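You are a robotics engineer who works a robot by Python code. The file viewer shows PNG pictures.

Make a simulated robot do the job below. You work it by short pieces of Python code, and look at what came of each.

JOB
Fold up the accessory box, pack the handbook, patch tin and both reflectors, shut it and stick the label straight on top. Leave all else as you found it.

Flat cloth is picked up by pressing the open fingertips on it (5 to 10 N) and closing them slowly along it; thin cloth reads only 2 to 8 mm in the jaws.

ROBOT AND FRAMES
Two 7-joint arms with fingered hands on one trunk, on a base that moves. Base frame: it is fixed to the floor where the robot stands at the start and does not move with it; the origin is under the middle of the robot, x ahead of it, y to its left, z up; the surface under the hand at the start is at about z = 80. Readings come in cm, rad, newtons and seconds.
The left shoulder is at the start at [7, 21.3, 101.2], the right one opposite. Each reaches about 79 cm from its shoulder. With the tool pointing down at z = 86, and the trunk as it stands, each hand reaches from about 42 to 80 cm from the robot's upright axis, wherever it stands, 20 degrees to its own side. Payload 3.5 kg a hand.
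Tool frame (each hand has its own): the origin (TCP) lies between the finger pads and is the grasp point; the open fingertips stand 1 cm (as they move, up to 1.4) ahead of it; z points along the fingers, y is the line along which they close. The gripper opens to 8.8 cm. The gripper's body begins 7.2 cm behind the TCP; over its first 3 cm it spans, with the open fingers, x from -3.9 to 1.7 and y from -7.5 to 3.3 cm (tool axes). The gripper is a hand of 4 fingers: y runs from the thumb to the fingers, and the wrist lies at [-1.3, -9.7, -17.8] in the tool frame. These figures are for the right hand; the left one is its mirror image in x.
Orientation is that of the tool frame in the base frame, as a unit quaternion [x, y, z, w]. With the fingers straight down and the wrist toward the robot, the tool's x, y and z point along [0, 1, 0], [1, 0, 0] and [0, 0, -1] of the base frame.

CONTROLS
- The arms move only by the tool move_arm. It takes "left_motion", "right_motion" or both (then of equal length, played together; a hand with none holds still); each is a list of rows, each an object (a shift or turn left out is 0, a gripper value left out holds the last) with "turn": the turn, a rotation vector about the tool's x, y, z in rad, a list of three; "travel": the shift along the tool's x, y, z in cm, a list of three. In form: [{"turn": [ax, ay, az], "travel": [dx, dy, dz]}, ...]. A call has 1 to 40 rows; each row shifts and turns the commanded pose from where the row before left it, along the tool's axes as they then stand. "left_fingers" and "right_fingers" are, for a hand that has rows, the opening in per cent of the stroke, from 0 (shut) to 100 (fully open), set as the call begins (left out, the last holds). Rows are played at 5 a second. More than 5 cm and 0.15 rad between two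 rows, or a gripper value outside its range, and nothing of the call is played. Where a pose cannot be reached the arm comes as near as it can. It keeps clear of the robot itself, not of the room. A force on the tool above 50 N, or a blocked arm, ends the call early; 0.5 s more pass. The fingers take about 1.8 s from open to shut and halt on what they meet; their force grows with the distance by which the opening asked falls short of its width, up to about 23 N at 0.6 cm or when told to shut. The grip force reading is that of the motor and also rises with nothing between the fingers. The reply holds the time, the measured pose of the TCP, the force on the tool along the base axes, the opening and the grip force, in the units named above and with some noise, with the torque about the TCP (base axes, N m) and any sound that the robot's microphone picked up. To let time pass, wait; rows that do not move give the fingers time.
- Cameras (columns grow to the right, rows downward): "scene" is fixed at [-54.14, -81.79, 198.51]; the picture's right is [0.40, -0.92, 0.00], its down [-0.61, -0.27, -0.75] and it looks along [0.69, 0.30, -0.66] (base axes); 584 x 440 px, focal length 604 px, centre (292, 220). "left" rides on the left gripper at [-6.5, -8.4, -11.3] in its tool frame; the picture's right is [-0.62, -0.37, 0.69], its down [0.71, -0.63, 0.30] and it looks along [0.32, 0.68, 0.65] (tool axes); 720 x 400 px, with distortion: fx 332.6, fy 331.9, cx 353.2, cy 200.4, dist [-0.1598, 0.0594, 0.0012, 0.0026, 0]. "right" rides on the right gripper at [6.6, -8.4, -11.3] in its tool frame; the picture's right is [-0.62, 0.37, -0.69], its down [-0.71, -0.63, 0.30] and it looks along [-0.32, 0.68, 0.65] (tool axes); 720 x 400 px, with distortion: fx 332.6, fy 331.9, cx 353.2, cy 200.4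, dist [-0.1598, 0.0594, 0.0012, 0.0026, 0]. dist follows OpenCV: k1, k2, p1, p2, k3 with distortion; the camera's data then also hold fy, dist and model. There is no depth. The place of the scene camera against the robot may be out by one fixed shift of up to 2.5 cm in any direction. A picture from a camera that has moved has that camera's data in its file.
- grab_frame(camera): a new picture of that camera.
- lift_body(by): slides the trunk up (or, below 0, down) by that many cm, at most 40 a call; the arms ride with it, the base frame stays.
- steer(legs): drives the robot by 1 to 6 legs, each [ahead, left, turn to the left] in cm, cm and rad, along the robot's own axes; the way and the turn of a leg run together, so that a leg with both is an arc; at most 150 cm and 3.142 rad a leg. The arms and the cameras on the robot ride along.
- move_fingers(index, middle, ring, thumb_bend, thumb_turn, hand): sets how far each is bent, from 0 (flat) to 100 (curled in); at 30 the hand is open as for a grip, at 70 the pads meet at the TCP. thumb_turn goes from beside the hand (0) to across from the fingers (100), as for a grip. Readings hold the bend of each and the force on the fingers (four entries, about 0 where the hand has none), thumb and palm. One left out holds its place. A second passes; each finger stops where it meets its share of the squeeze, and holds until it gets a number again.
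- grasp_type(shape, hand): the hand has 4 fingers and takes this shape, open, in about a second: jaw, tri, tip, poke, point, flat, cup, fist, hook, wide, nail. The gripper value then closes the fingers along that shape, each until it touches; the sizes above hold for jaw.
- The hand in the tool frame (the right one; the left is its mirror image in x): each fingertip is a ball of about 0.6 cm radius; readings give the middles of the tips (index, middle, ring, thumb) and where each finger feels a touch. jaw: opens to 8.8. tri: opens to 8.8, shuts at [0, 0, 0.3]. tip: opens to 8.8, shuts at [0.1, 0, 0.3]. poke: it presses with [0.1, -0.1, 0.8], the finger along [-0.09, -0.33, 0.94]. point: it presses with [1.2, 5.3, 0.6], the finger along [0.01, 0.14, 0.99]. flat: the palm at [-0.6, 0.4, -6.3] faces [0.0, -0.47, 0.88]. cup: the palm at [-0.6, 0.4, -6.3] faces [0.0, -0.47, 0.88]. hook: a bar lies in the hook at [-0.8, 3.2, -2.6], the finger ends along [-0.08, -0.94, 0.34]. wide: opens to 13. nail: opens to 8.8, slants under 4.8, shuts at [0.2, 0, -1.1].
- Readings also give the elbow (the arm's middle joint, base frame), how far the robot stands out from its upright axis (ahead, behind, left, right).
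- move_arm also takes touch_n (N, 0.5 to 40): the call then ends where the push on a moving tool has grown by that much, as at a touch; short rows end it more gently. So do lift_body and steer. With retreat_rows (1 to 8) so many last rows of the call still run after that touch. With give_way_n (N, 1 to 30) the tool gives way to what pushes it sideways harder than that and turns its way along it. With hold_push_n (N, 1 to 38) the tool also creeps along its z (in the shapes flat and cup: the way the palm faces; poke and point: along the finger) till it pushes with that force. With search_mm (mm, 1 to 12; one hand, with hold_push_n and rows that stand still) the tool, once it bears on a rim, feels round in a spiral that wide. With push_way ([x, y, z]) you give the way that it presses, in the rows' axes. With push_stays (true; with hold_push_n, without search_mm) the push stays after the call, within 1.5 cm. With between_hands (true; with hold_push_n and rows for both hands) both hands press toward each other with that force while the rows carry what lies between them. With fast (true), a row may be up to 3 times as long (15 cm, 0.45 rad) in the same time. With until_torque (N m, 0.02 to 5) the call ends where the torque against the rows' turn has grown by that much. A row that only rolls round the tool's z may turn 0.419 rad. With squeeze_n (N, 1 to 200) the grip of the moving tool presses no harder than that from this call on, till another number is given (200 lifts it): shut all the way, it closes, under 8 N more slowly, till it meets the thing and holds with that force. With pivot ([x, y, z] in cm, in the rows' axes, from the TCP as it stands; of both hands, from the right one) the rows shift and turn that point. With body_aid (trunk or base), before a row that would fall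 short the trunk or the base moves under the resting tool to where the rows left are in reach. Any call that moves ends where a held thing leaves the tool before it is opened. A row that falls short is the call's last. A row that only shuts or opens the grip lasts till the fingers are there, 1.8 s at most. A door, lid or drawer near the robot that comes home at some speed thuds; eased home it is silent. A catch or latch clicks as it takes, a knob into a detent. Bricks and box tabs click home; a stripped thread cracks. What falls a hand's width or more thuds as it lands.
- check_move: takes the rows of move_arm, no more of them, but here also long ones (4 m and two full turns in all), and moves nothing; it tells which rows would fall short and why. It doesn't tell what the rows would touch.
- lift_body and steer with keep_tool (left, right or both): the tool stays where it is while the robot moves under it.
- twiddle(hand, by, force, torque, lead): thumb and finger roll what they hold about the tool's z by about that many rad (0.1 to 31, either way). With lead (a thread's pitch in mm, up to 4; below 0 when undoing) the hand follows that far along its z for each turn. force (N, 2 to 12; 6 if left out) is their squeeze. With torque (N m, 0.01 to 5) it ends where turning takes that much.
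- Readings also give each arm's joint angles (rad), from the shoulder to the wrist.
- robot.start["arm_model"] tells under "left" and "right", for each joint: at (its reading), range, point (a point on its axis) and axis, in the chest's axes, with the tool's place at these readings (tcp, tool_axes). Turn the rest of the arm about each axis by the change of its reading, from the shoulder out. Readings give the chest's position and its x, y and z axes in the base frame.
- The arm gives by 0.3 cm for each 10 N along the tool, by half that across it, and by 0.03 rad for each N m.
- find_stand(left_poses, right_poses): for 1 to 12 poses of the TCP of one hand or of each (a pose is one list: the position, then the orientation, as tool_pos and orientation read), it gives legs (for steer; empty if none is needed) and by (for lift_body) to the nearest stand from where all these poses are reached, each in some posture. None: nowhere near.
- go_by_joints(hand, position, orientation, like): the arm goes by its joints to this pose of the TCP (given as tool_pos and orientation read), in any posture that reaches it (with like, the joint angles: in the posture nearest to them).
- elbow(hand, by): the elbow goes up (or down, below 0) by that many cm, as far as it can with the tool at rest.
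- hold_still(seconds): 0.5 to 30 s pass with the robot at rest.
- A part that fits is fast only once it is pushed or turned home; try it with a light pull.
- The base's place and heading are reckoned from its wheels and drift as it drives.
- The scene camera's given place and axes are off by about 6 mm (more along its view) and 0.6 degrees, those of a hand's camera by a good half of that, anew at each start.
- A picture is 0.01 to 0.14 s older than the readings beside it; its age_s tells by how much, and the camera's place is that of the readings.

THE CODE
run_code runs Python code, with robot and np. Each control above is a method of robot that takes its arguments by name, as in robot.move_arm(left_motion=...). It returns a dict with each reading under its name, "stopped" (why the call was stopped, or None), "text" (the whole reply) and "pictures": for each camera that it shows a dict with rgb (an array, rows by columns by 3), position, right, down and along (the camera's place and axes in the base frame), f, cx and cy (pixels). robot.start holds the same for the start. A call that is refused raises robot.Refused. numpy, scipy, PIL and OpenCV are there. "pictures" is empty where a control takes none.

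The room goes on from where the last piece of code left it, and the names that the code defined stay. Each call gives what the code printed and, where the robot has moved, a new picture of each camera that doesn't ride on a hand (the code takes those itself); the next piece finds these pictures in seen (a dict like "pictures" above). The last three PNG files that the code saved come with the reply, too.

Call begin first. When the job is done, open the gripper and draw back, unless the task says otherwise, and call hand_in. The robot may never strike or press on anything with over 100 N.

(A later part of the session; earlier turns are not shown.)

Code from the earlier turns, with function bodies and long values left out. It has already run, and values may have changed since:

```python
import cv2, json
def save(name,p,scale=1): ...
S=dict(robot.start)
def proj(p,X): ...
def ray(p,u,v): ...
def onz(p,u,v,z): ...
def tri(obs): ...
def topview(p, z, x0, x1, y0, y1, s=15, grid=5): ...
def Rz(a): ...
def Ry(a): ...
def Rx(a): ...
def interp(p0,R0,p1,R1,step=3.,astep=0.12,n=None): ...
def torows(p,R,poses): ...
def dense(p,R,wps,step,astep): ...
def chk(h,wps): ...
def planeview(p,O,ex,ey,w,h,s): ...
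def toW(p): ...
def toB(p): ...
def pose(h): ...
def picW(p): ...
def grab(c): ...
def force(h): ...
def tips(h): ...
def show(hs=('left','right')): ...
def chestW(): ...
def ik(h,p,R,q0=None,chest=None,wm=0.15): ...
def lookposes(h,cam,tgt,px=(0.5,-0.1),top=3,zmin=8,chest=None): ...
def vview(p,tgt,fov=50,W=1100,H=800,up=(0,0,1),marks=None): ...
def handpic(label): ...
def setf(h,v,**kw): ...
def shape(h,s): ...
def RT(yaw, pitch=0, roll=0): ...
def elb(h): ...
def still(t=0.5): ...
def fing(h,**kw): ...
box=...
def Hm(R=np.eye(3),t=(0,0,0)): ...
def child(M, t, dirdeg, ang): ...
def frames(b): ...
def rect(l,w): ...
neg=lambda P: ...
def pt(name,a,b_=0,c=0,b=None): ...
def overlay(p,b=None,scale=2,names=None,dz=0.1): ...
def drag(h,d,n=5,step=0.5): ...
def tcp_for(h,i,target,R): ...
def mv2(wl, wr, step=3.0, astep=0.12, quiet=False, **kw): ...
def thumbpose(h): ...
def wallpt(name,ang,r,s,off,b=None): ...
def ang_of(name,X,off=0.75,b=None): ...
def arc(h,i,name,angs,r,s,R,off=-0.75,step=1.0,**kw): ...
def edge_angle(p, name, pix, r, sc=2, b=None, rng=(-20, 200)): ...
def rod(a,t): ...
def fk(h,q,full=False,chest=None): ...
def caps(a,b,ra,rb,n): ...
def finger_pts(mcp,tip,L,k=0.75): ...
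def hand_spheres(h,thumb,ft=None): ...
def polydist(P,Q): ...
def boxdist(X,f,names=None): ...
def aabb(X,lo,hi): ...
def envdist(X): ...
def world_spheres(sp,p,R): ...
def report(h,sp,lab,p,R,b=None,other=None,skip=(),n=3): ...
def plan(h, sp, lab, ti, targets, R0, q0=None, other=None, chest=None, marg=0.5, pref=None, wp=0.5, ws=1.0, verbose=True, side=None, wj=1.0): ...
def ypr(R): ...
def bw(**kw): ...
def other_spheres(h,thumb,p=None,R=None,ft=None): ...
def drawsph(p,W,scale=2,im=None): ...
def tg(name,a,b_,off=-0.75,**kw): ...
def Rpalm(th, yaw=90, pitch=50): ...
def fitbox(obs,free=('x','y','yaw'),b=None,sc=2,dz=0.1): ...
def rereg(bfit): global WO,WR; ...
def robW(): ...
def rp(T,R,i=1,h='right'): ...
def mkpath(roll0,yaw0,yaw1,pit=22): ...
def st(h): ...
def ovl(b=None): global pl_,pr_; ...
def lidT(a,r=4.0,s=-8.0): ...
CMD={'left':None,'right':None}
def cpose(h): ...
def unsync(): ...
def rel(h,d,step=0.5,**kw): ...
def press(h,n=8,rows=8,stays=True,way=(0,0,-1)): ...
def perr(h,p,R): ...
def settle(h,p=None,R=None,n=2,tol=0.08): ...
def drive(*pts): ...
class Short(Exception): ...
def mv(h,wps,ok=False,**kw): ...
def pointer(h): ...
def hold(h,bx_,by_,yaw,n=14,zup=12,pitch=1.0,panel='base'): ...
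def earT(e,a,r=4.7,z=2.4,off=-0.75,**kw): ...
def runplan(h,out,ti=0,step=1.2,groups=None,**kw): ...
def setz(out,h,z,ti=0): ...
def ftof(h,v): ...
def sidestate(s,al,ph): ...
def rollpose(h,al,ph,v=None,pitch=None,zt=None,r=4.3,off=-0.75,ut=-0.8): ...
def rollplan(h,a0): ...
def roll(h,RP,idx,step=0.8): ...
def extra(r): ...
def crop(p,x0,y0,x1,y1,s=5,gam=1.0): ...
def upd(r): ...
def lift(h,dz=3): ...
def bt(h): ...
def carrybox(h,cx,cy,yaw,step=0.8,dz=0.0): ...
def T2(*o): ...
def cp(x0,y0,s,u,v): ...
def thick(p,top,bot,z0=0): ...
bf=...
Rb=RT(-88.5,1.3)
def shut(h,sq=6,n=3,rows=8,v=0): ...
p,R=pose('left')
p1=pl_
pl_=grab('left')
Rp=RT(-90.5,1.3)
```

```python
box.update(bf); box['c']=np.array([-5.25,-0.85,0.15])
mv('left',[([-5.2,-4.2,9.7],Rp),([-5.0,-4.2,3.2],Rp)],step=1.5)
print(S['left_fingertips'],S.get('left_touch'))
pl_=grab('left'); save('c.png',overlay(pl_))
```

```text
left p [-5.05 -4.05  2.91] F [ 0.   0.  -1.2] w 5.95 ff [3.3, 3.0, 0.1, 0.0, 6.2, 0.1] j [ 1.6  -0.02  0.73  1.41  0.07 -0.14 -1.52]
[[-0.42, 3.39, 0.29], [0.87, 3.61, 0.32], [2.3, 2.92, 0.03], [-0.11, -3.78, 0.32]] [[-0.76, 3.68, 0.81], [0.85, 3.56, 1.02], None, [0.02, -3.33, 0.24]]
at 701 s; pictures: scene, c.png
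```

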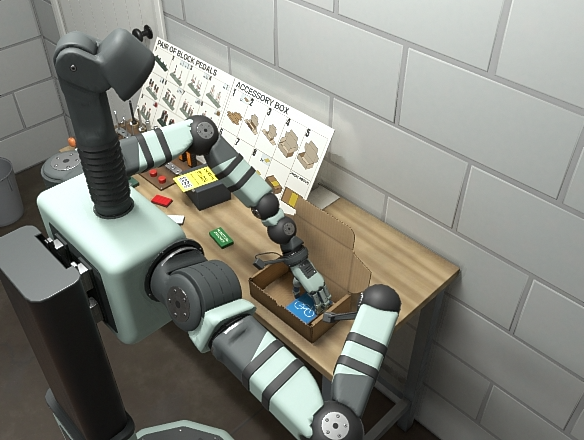

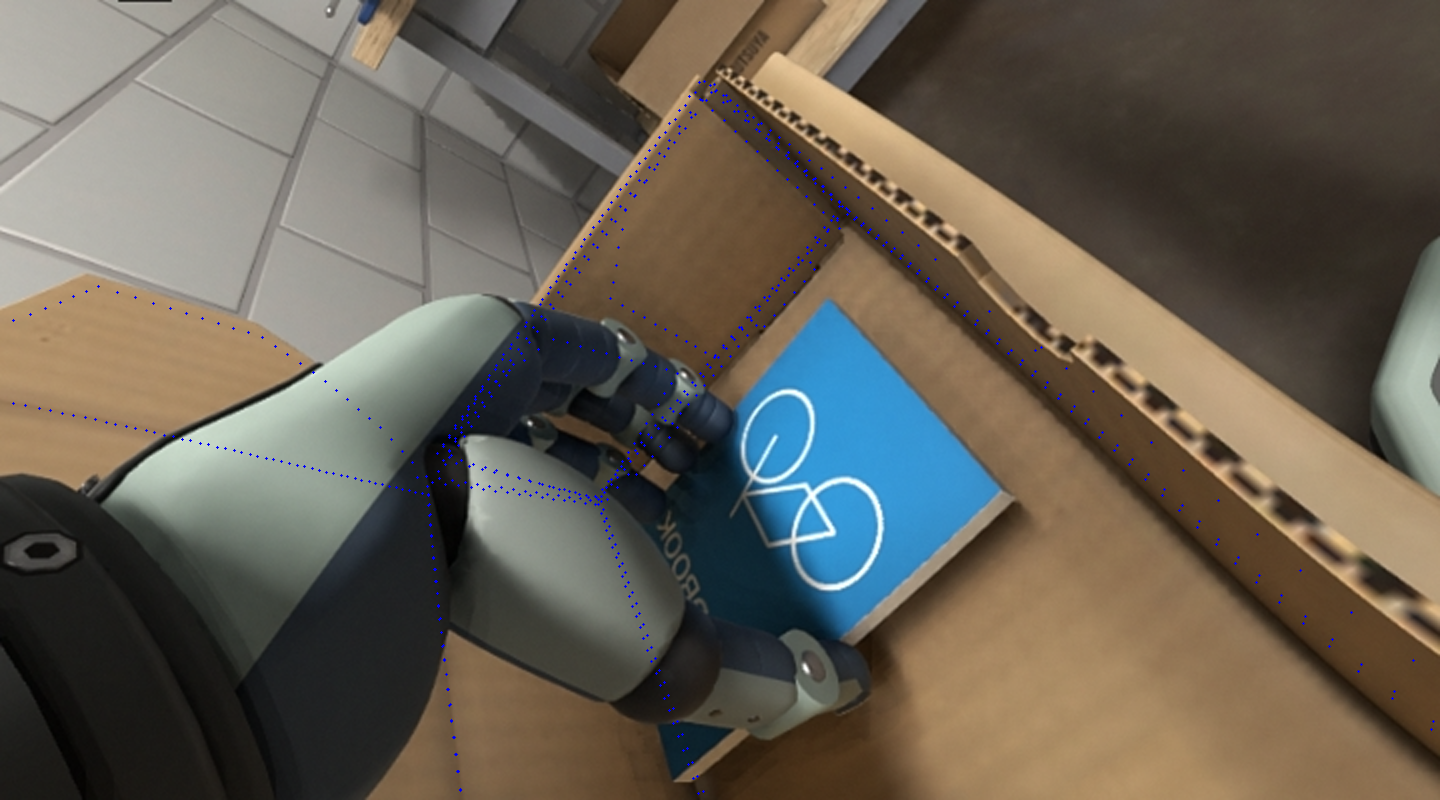

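```python
mv('left',[([-4.9,-4.3,1.4],Rp)],step=0.3,touch_n=2); print(tips('left'))
CMD['left']=None
setf('left',88); still(0.6); st('left'); print(tips('left'))
lift('left',3); st('left')
pl_=grab('left'); save('b.png',overlay(pl_))
mv('left',[([-5.5,-3,11],Rp)],step=2); still(0.5)
pl_=grab('left'); save('c.png',overlay(pl_)); save('a.png',topview(pl_,0.7,-14,4,-14,12,s=35,grid=2))
```

```text
STOP stopped in row 7 (left hand): the force on the tool changed by as much as was asked; the commanded pose now lies on the row's line, as far along as the tool got
  left p [-5.04 -4.1   1.63] F [ 0.27  0.73 -0.7 ] w 5.94 ff [3.4, 3.7, 0.0, 0.0, 6.2, 0.1] j [ 1.57 -0.03  0.72  1.38  0.06 -0.15 -1.53]
[[-5.51 -7.49  1.4 ]
 [-4.22 -7.73  1.38]
 [-2.78 -7.06  1.66]
 [-4.97 -0.24  1.23]]
   F [ 0.12  0.26 -0.8 ] ff [0.1, 0.1, 0.0, 0.0, 0.0, 0.0] other [-0.47 -0.48 -0.9 ] [0.0, 0.0, 0.1, 0.0, 0.0, 0.1]
[[-5.64 -8.55  1.44]
 [-4.22 -8.45  1.41]
 [-2.83 -8.52  1.77]
 [-4.95  0.54  1.43]]
   F [-0.61  0.53  0.4 ] ff [0.1, 0.0, 0.0, 0.1, 0.1, 0.0] other [-0.85  0.02 -0.5 ] [0.1, 0.1, 0.0, 0.0, 0.0, 0.0]
  left p [-5.71 -2.89 11.01] F [-0.48  0.15  1.  ] w 7.61 ff [0.0, 0.1, 0.1, 0.0, 0.1, 0.0] j [ 1.83  0.07  0.78  1.65  0.11 -0.14 -1.42]
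at 708 s; pictures: scene, b.png, c.png, a.png
```

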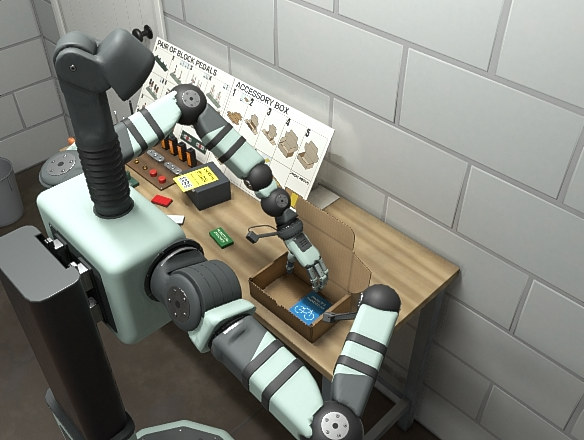

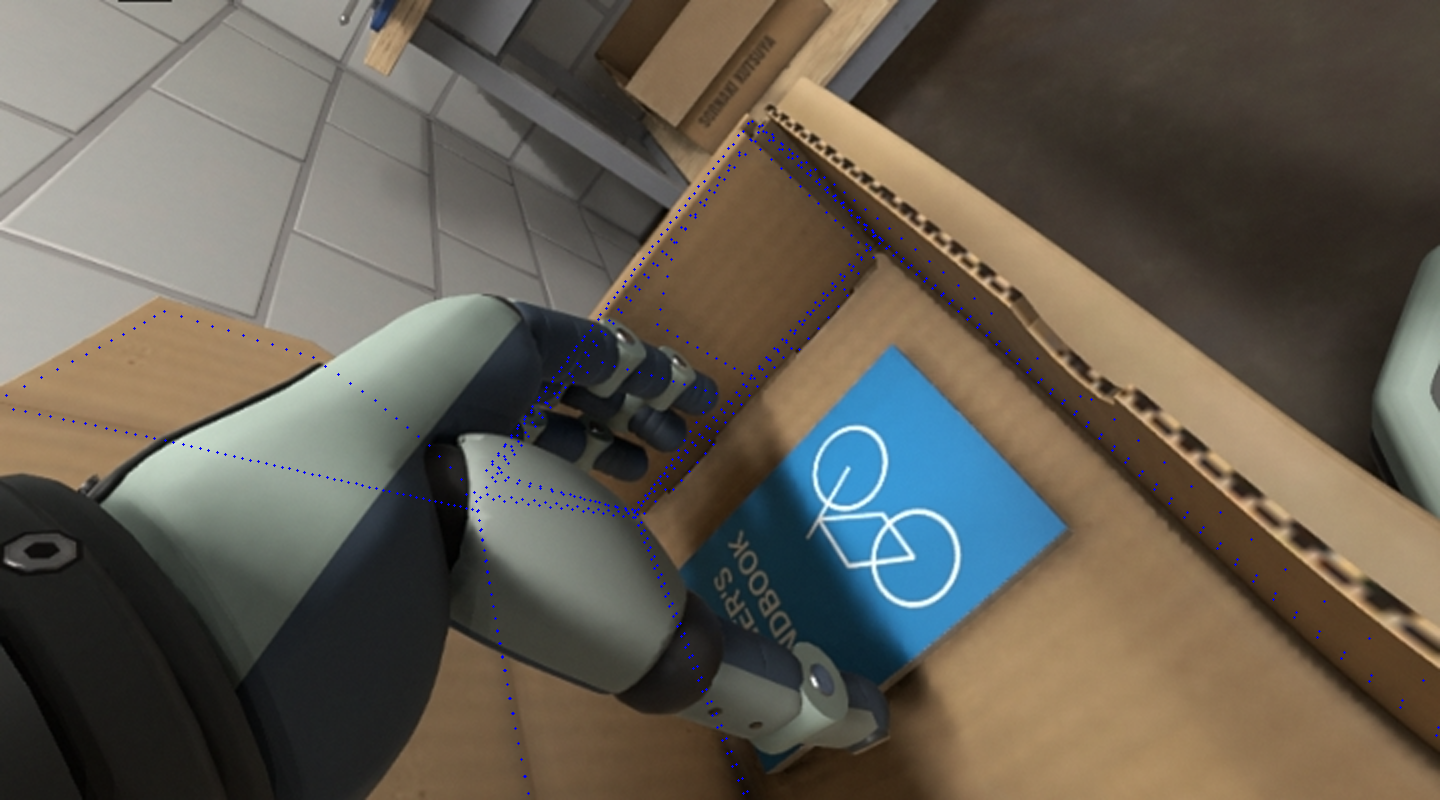

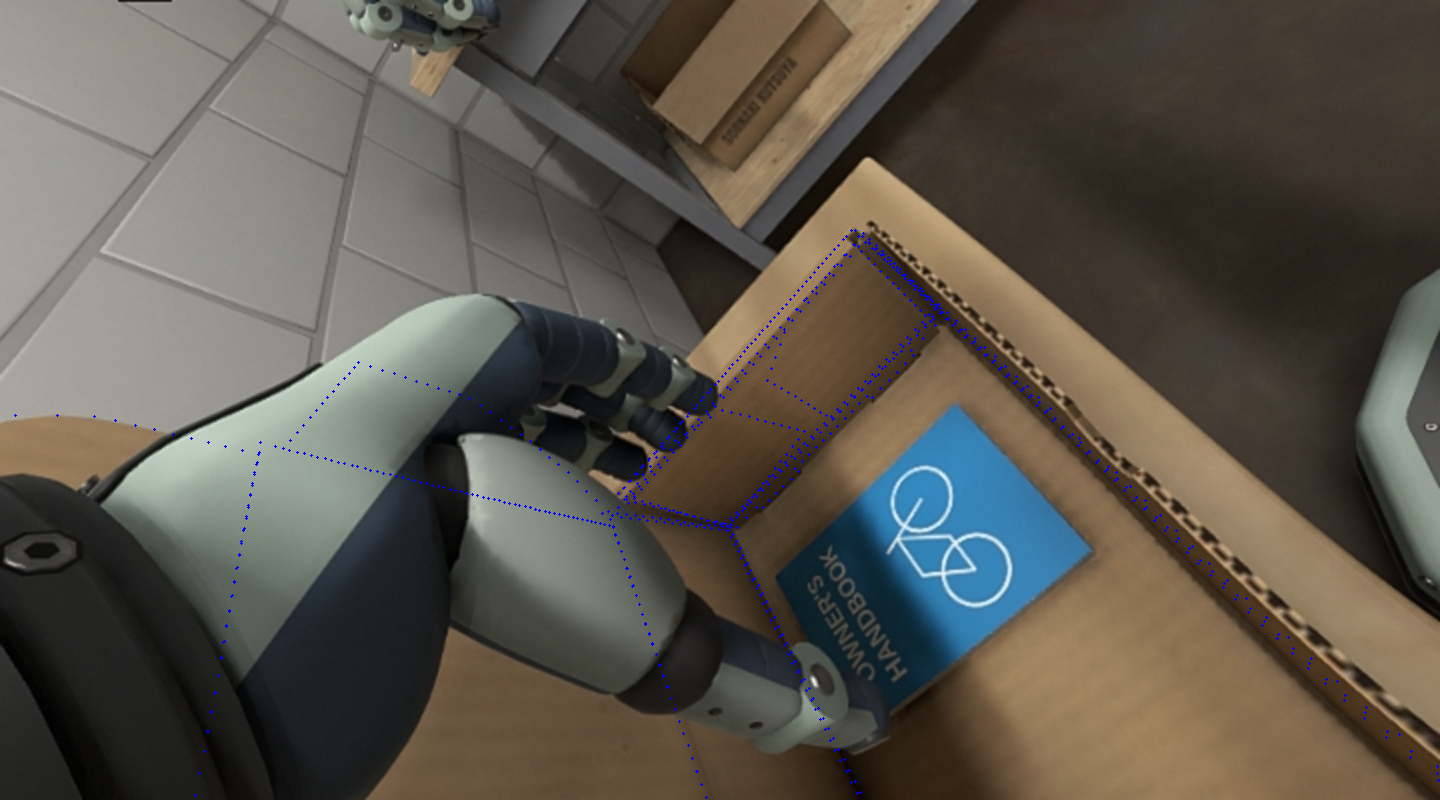

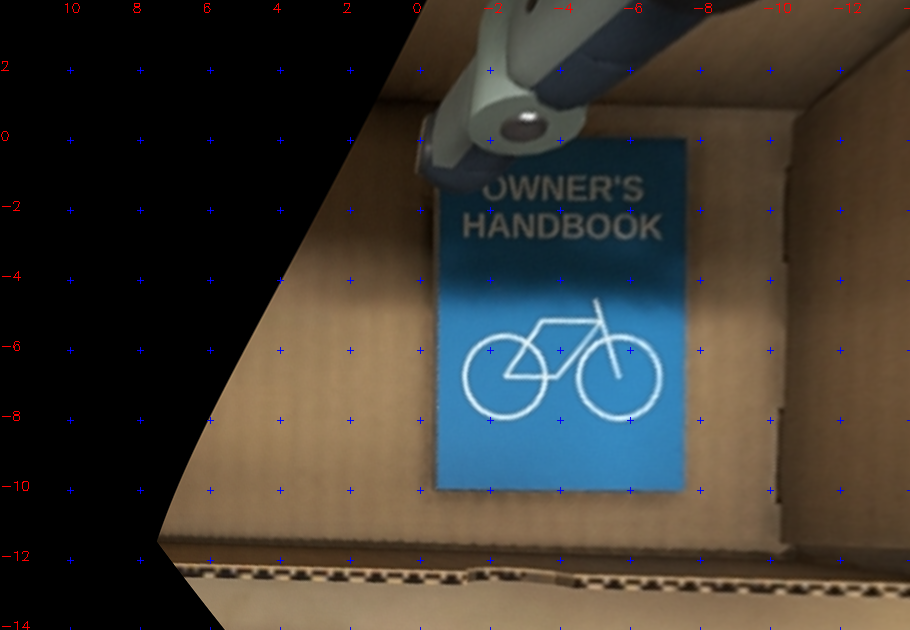

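```python
Rt=RT(-12,1.3)
mv('left',[([-7,-2,13],Rp),([-7,18,13],RT(-60)),([-2.5,31.7,10],Rt)],fingers=70,quiet=True)
mv('left',[([-2.5,31.7,5],Rt)],step=1.5); still(0.5)
pl_=grab('left'); save('c.png',pl_,2); save('a.png',topview(pl_,1.15,-10,6,22,42,s=40,grid=2))
```

```text
left p [-2.7  31.67  4.95] F [ 0.93  0.97 -0.4 ] w 6.1 ff [0.0, 0.0, 0.1, 0.1, 0.0, 0.0] j [ 1.87  0.9   0.41  2.07  0.08  0.64 -1.03]
at 713 s; pictures: scene, c.png, a.png
```

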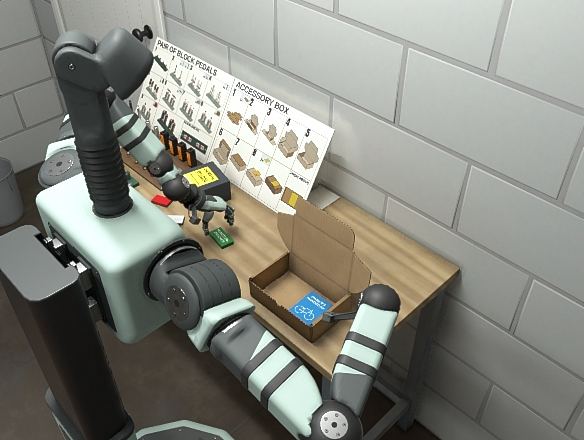

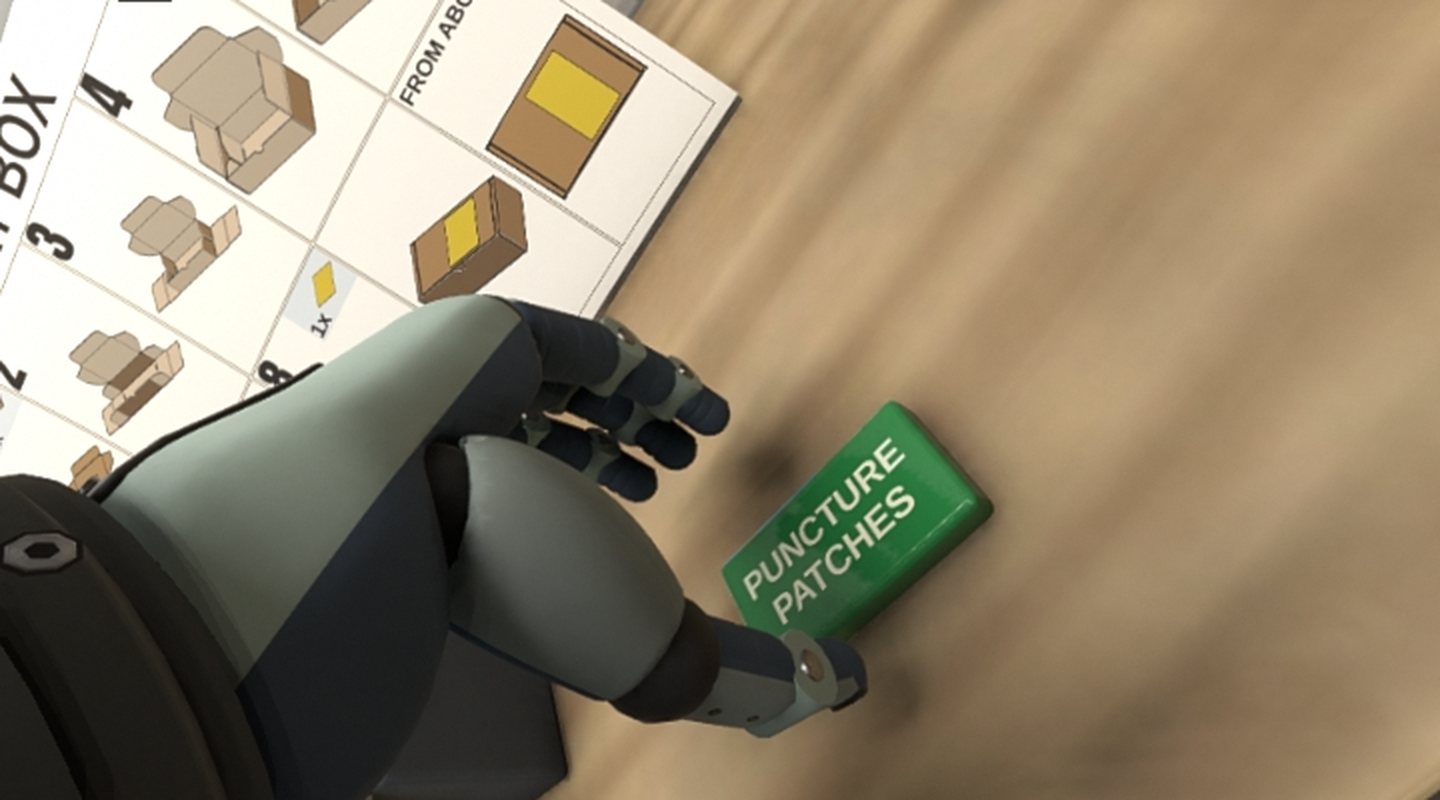

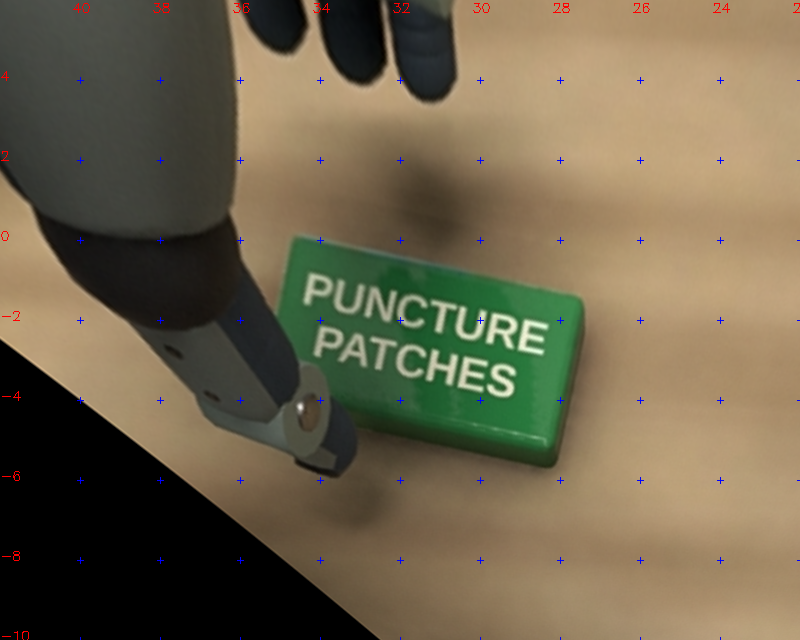

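```python
mv('left',[([-2.6,31.25,1.7],Rt)],step=1.0,quiet=True); settle('left')
press('left',2,rows=6,stays=False)
shut('left',8,1.5,10)
p,R=pose('left'); mv('left',[(p+[0,0,3],R)],step=0.6,ok=True); still(0.5); print(S['left_fingertips'],S.get('left_touch'))
pl_=grab('left'); save('c.png',pl_,2)
```

```text
left p [-2.65 31.1   1.32] F [-0.19 -0.07 -0.7 ] w 6.1 ff [0.1, 0.1, 0.0, 0.0, 0.0, 0.0] j [ 1.72  0.83  0.42  1.97 -0.05  0.65 -1.06]
  left p [-2.52 31.34  1.24] F [ 0.27 -0.75  0.6 ] w 3.44 ff [4.1, 2.2, 1.9, 0.1, 8.1, 0.0] j [ 1.72  0.83  0.42  1.97 -0.05  0.65 -1.06]
[[-0.45 30.35  1.07]
 [-0.22 31.71  1.01]
 [-0.02 33.17  1.31]
 [-5.03 31.76  0.94]]
  left p [-2.64 31.35  4.35] F [-0.66 -0.23  0.3 ] w 3.44 ff [3.9, 2.2, 2.2, 0.1, 8.2, 0.0] j [ 1.84  0.87  0.4   2.05  0.04  0.65 -1.03]
[[-0.54, 2.22, 0.22], [0.84, 2.16, 0.27], [2.31, 2.06, -0.04], [0.04, -2.8, 0.29]] [[-0.48, 1.85, 0.36], [0.93, 1.68, 0.31], [2.35, 1.66, -0.01], [0.09, -2.15, 0.14]]
at 723 s; pictures: scene, c.png
```

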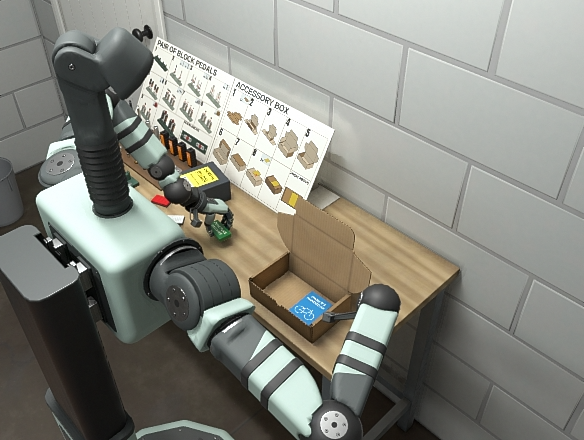

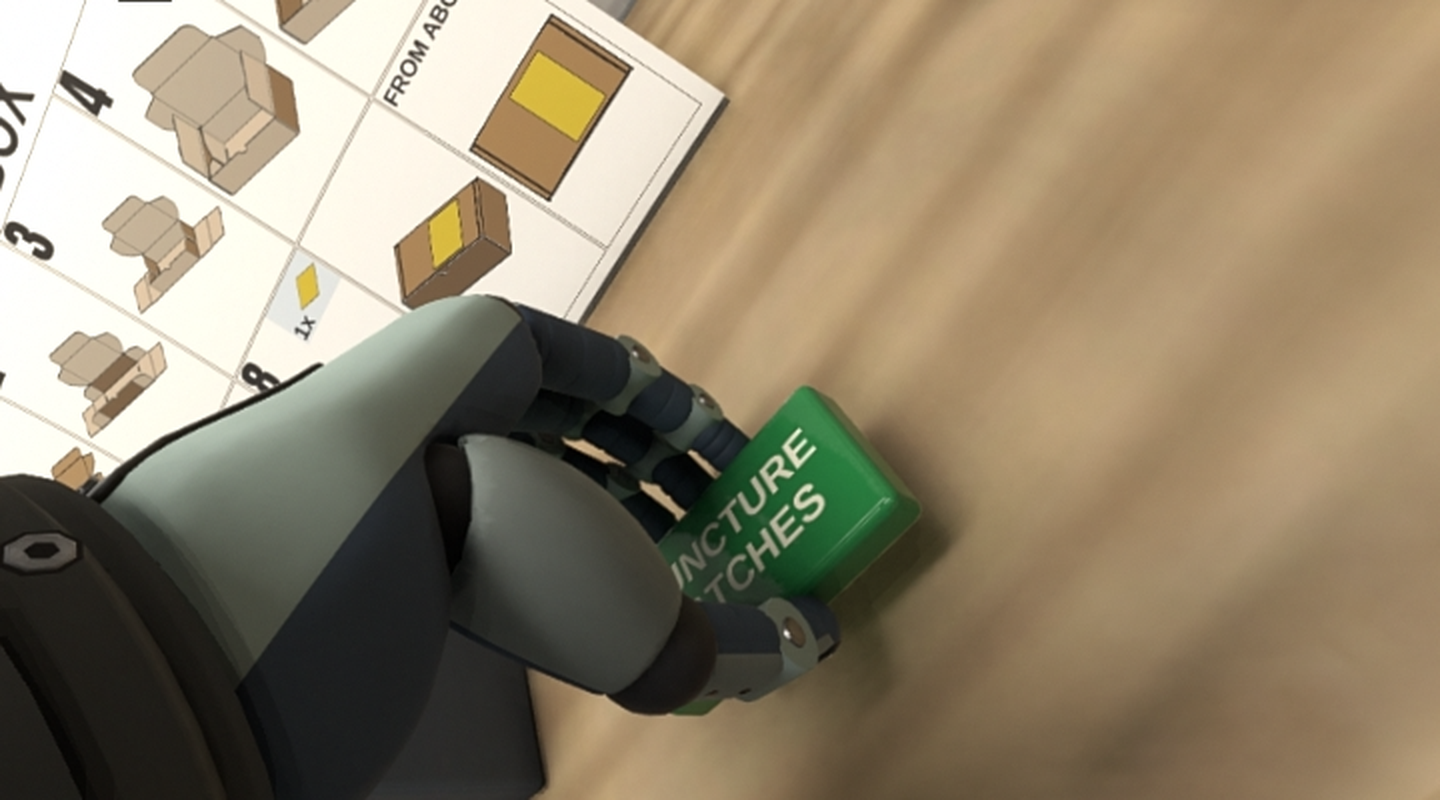

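```python
mv('left',[([-4,26,10.5],RT(-35,1.3)),([-5.3,16,10.5],Rp),([-5.2,-4.1,10.5],Rp),([-4.9,-4.1,3.0],Rp)],step=2)
mv('left',[([-4.9,-4.1,1.6],Rp)],step=0.25,touch_n=2.5); CMD['left']=None
setf('left',62); still(0.6); st('left')
lift('left',3); st('left')
mv('left',[([-5.7,-2,11],Rp)],step=2,quiet=True); still(0.5)
pl_=grab('left'); save('c.png',overlay(pl_))
Rw=RT(39,1.3)
print(chk('left',[([-8,18,13],RT(-50)),([-9,40,13],RT(10)),([-7.3,47.4,10],Rw),([-7,47.6,1],Rw)]))
```

```text
left p [-5.04 -4.44  3.03] F [ 0.64 -0.3  -0.6 ] w 3.32 ff [4.6, 2.2, 1.1, 0.0, 7.8, 0.0] j [ 1.6  -0.05  0.7   1.39  0.04 -0.14 -1.49]
STOP stopped in row 6 (left hand): the force on the tool changed by as much as was asked; the commanded pose now lies on the row's line, as far along as the tool got
  left p [-4.88 -4.43  2.18] F [ 0.19 -0.25  0.3 ] w 3.35 ff [4.7, 2.2, 1.2, 0.1, 8.2, 0.0] j [ 1.58 -0.05  0.69  1.37  0.03 -0.15 -1.5 ]
   F [ 0.06  0.13 -0.5 ] ff [0.0, 0.0, 0.1, 0.0, 0.1, 0.0] other [ 0.61 -0.53 -0.2 ] [0.1, 0.0, 0.1, 0.0, 0.0, 0.0]
   F [-0.47 -0.48  1.1 ] ff [0.0, 0.1, 0.0, 0.0, 0.0, 0.0] other [-0.87 -0.84  0.5 ] [0.0, 0.1, 0.1, 0.1, 0.0, 0.0]
every row is in reach
left fingertips at the last pose, as now bent (base frame): [[57.8, 4.1, 81.0], [57.3, 5.5, 81.1], [56.9, 6.9, 81.3], [51.2, 2.5, 81.0]]
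at 736 s; pictures: scene, c.png
```

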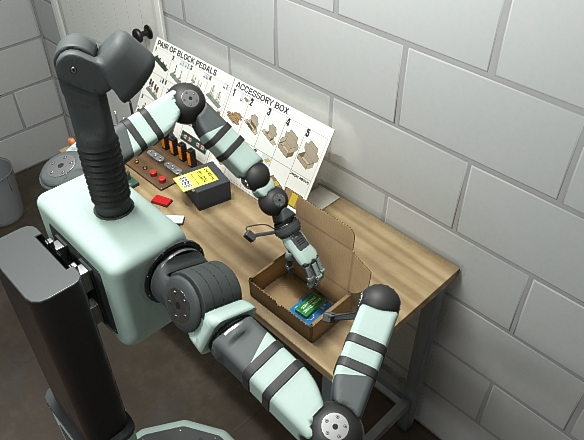

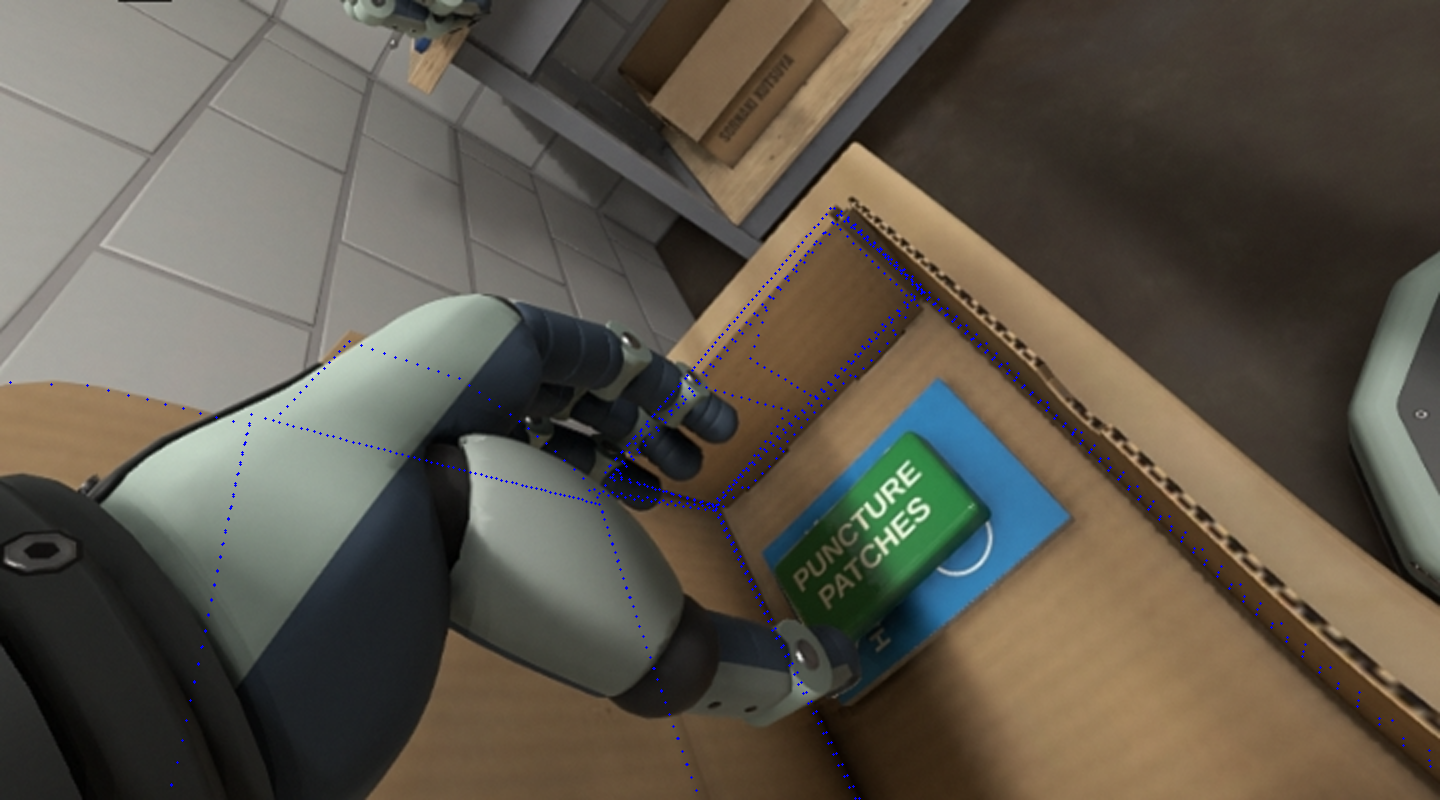

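```python
LAB=np.array([[-1.33,48.55,7.3],[0.7,55.95,7.3],[12,52.9,7.3],[10,45.4,7.3]])
DISP=np.array([[1.3,45.75],[4.55,57.0],[14.7,54.2],[11.7,42.9]])
def polyd(P,Q):
    # distance in xy of points P from convex polygon Q (0 inside)
    return np.array([max(0,-cv2.pointPolygonTest(Q[:,:2].astype(np.float32),(float(x),float(y)),True)) for x,y in P[:,:2]])
def labclr(h,p,R,v,n=3,thumb='jaw',ft=None):
    sp,lab=hand_spheres(h,thumb,ft=ftof(h,v) if ft is None else ft)
    C=np.array(p)+sp[:,:3]@R.T; r=sp[:,3]
    d1=np.hypot(polyd(C,LAB),C[:,2]-7.3)-r; d2=np.hypot(polyd(C,DISP),np.maximum(0,C[:,2]-7.2))-r
    return 'label %.1f %s disp %.1f %s'%(d1.min(),lab[d1.argmin()],d2.min(),lab[d2.argmin()])
sp,lab=hand_spheres('left','jaw',ft=ftof('left',58)); print(sp.shape)
for c,yw in (((-6.8,47.8),40),((-3.9,57.6),18)):
    for z in (1.1,3,5,7):
        print(c,z,labclr('left',[c[0],c[1],z],RT(yw,1.3),58))
```

```text
(53, 4)
(-6.8, 47.8) 1.1 label 2.4 f0 disp 5.2 f0
(-6.8, 47.8) 3 label 2.1 f0 disp 5.2 f0
(-6.8, 47.8) 5 label 2.0 f0 disp 5.3 f0
(-6.8, 47.8) 7 label 2.1 f0 disp 5.4 f0
(-3.9, 57.6) 1.1 label 2.0 f0 disp 4.3 f0
(-3.9, 57.6) 3 label 1.9 f0 disp 4.3 f0
(-3.9, 57.6) 5 label 1.9 f0 disp 4.4 f0
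(-3.9, 57.6) 7 label 1.9 f0 disp 4.5 f0
at 736 s; pictures: none, as the robot has not moved
```

```python
Rw=RT(40,1.3)
mv('left',[([-7,-1,13],Rp),([-8,18,13],RT(-50)),([-10,40,13],RT(10)),([-8.3,47.2,11],Rw)],fingers=58,quiet=True)
mv('left',[([-7.3,47.5,4.5],Rw)],step=1.5); still(0.5); print(elb('left'))
pl_=grab('left'); save('c.png',pl_,2); save('a.png',topview(pl_,0.9,-14,2,42,62,s=40,grid=2))
```

```text
left p [-6.95 47.43  4.47] F [ 1.05 -0.27  0.6 ] w 5.01 ff [0.0, 0.0, 0.0, 0.0, 0.0, 0.1] j [2.03 0.93 0.18 2.08 0.57 0.83 0.04]
[-21.79  51.75  48.53]
at 743 s; pictures: scene, c.png, a.png
```

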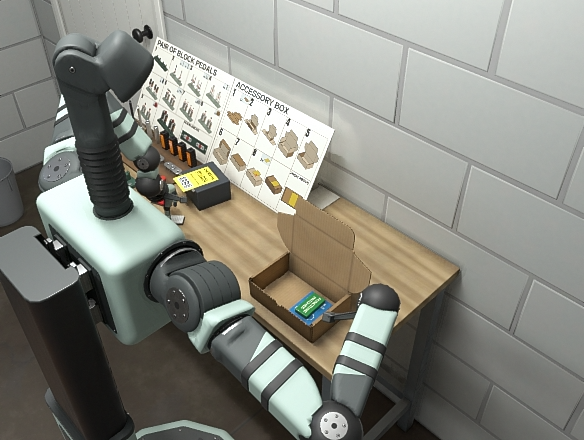

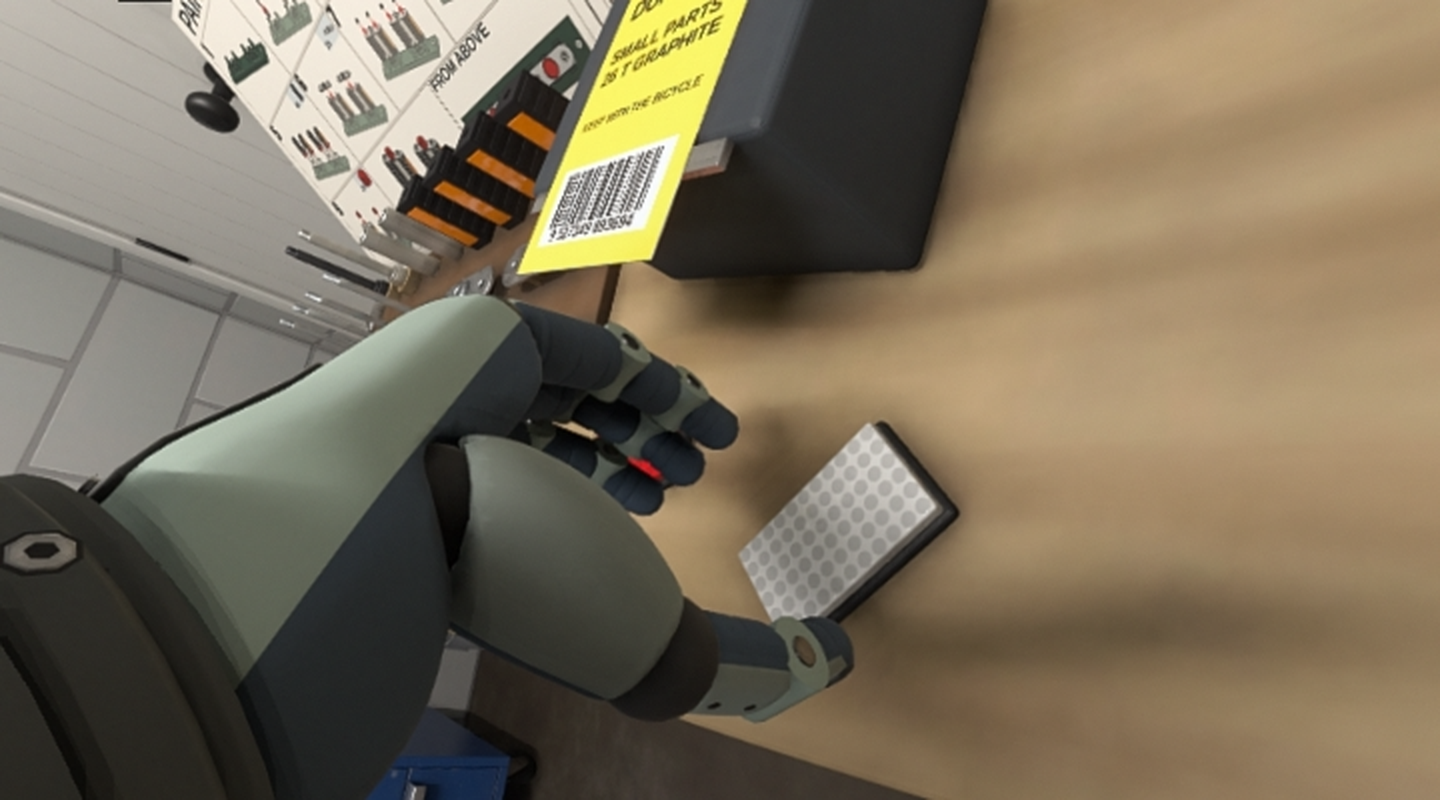

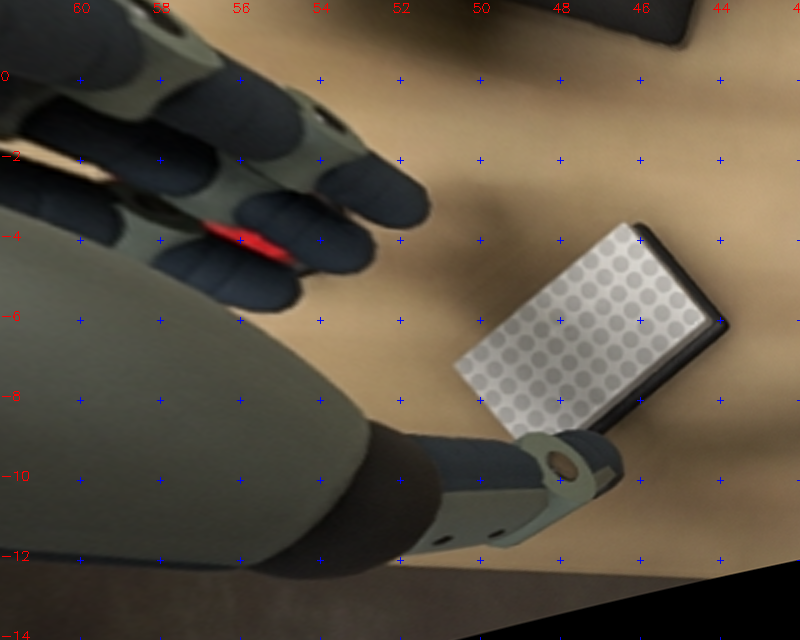

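```python
mv('left',[([-6.5,47.3,1.6],Rw)],step=1.0,quiet=True); settle('left')
press('left',2.5,rows=9,stays=False); print(tips('left'))
shut('left',7,1.5,10)
p,R=pose('left'); mv('left',[(p+[-0.5,0,3],R)],step=0.6,ok=True); still(0.5); print(S['left_fingertips'],S.get('left_touch'))
pl_=grab('left'); save('c.png',pl_,2)
```

```text
left p [-6.62 47.29  0.98] F [ 0.1  -0.28  3.2 ] w 4.98 ff [0.2, 0.0, 0.1, 0.0, 3.3, 0.0] j [1.86 0.88 0.24 1.98 0.5  0.85 0.06]
[[-3.92 48.93  0.81]
 [-4.84 49.99  0.87]
 [-5.65 51.14  0.91]
 [-9.02 45.27  0.73]]
  left p [-6.56 47.47  1.12] F [-0.3  -0.95  1.7 ] w 2.83 ff [2.3, 1.0, 0.8, 0.1, 4.5, 0.0] j [1.86 0.88 0.24 1.98 0.5  0.85 0.06]
[[-4.99 48.21  0.88]
 [-5.86 49.27  0.86]
 [-6.82 50.24  1.05]
 [-8.39 45.88  0.74]]
  left p [-7.25 47.27  4.14] F [ 0.04 -0.41 -0.4 ] w 2.26 ff [4.2, 2.8, 0.4, 0.0, 7.2, 0.1] j [2.   0.92 0.19 2.08 0.59 0.86 0.08]
[[-0.52, 1.68, 0.46], [1.02, 1.65, 0.46], [2.3, 1.33, -0.05], [0.1, -2.31, 0.35]] [[-0.58, 1.36, 0.31], [0.92, 1.3, 0.39], [2.27, 1.31, 0.6], [0.12, -1.92, 0.36]]
at 752 s; pictures: scene, c.png
```

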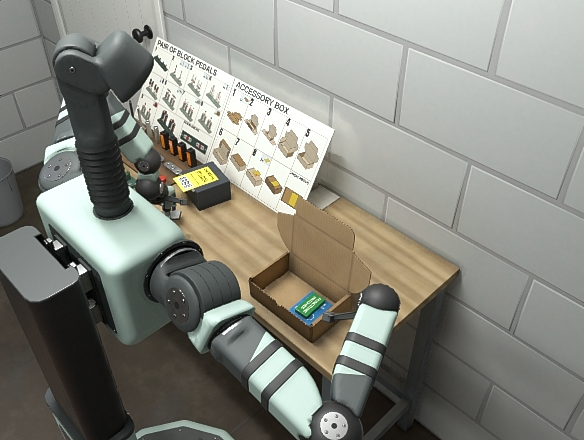

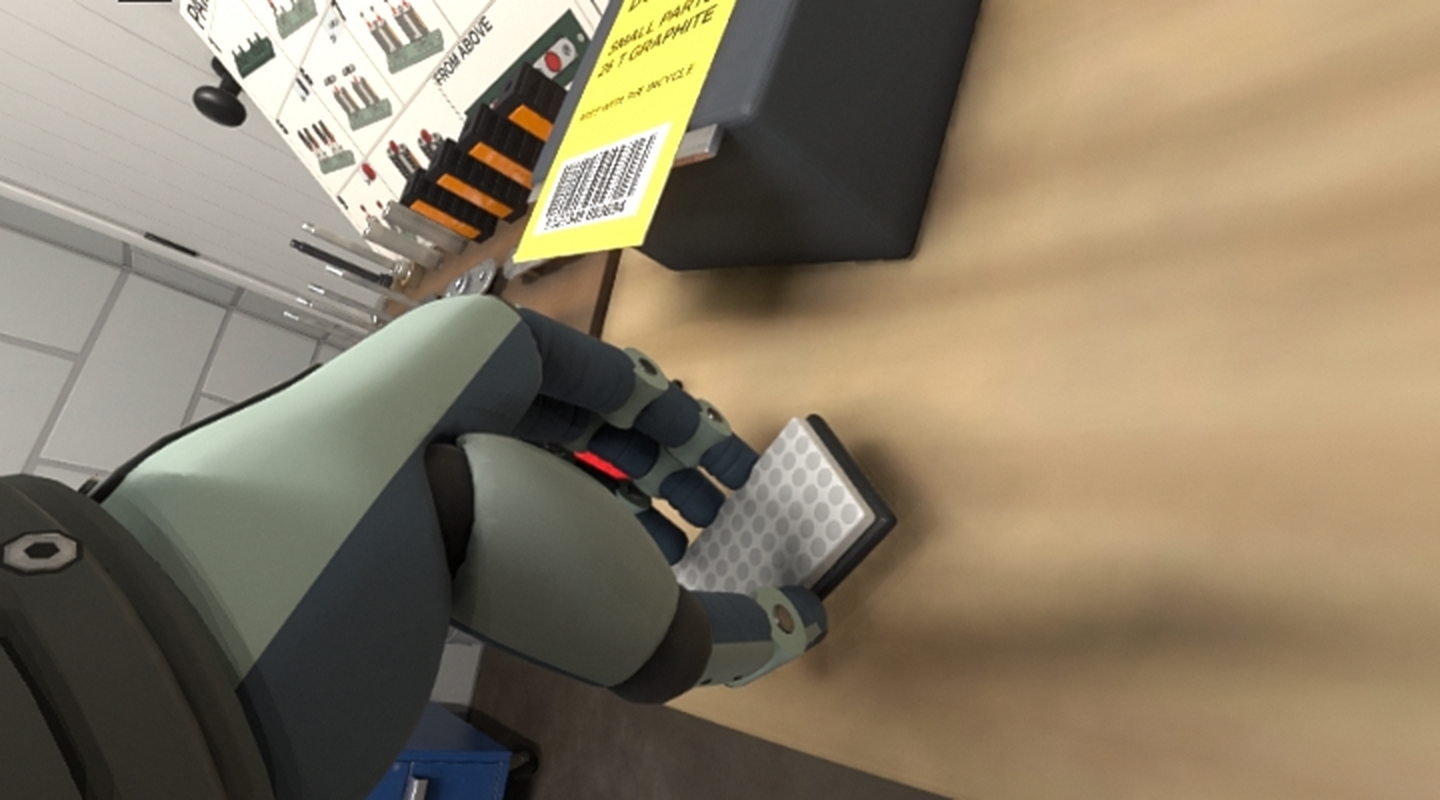

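```python
box['yaw']=-1.3; box['F']=86
Rp=RT(-91.3,1.3)
sp,lab=hand_spheres('left','jaw',ft=ftof('left',48))
for P_ in ([-6.7,4.3,1.4],[-3.5,1.6,1.4]):
    r=report('left',sp,lab,np.array(P_),Rp,n=40); print([s for s in zip(r.split()[::2],r.split()[1::2]) if 'base' not in s[0] and 'env' not in s[0]][:5])
mv('left',[([-9,43,4.5],RT(25,1.3)),([-6,28,5],RT(-40,1.3)),([-6.5,18,10.5],Rp),([-6.7,4.2,10.5],Rp),([-6.7,4.2,2.5],Rp)],step=2)
mv('left',[([-6.7,4.2,1.0],Rp)],step=0.25,touch_n=2.5); CMD['left']=None
setf('left',48); still(0.6); st('left')
lift('left',3); st('left')
mv('left',[([-6.7,4.2,11],Rp)],step=2,quiet=True); still(0.5)
pl_=grab('left'); save('c.png',overlay(pl_)); save('a.png',topview(pl_,1.1,-14,4,-14,12,s=35,grid=2))
```

```text
[('th/L3', '-0.6'), ('th/FL', '-0.1'), ('th/L', '0.2'), ('th/L2', '0.3'), ('t3/L3', '1.5')]
[('wrist/DL', '1.0'), ('wrist/lid', '1.3'), ('palm/lid', '1.6'), ('wrist/T', '2.0'), ('th/L3', '2.0')]
  left p [-6.92  3.95  2.52] F [ 0.8   1.03 -1.  ] w 2.32 ff [4.7, 2.5, 0.4, 0.1, 7.5, 0.1] j [ 1.77  0.01  0.38  1.66 -0.3  -0.06 -1.47]
STOP stopped in row 5 (left hand): the force on the tool changed by as much as was asked; the commanded pose now lies on the row's line, as far along as the tool got
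  left p [-6.84  4.06  1.76] F [0.25 0.19 1.2 ] w 2.34 ff [4.1, 3.0, 1.4, 0.1, 7.8, 0.0] j [ 1.75  0.01  0.37  1.64 -0.3  -0.06 -1.47]
   F [ 0.4  -1.13  0.5 ] ff [0.0, 0.1, 0.0, 0.0, 0.1, 0.0] other [-0.15 -0.48  0.2 ] [0.0, 0.0, 0.0, 0.0, 0.1, 0.0]
   F [-0.16 -0.16  0.3 ] ff [0.1, 0.0, 0.0, 0.0, 0.0, 0.0] other [-0.22 -0.29  0.  ] [0.0, 0.0, 0.0, 0.1, 0.0, 0.0]
at 766 s; pictures: scene, c.png, a.png
```

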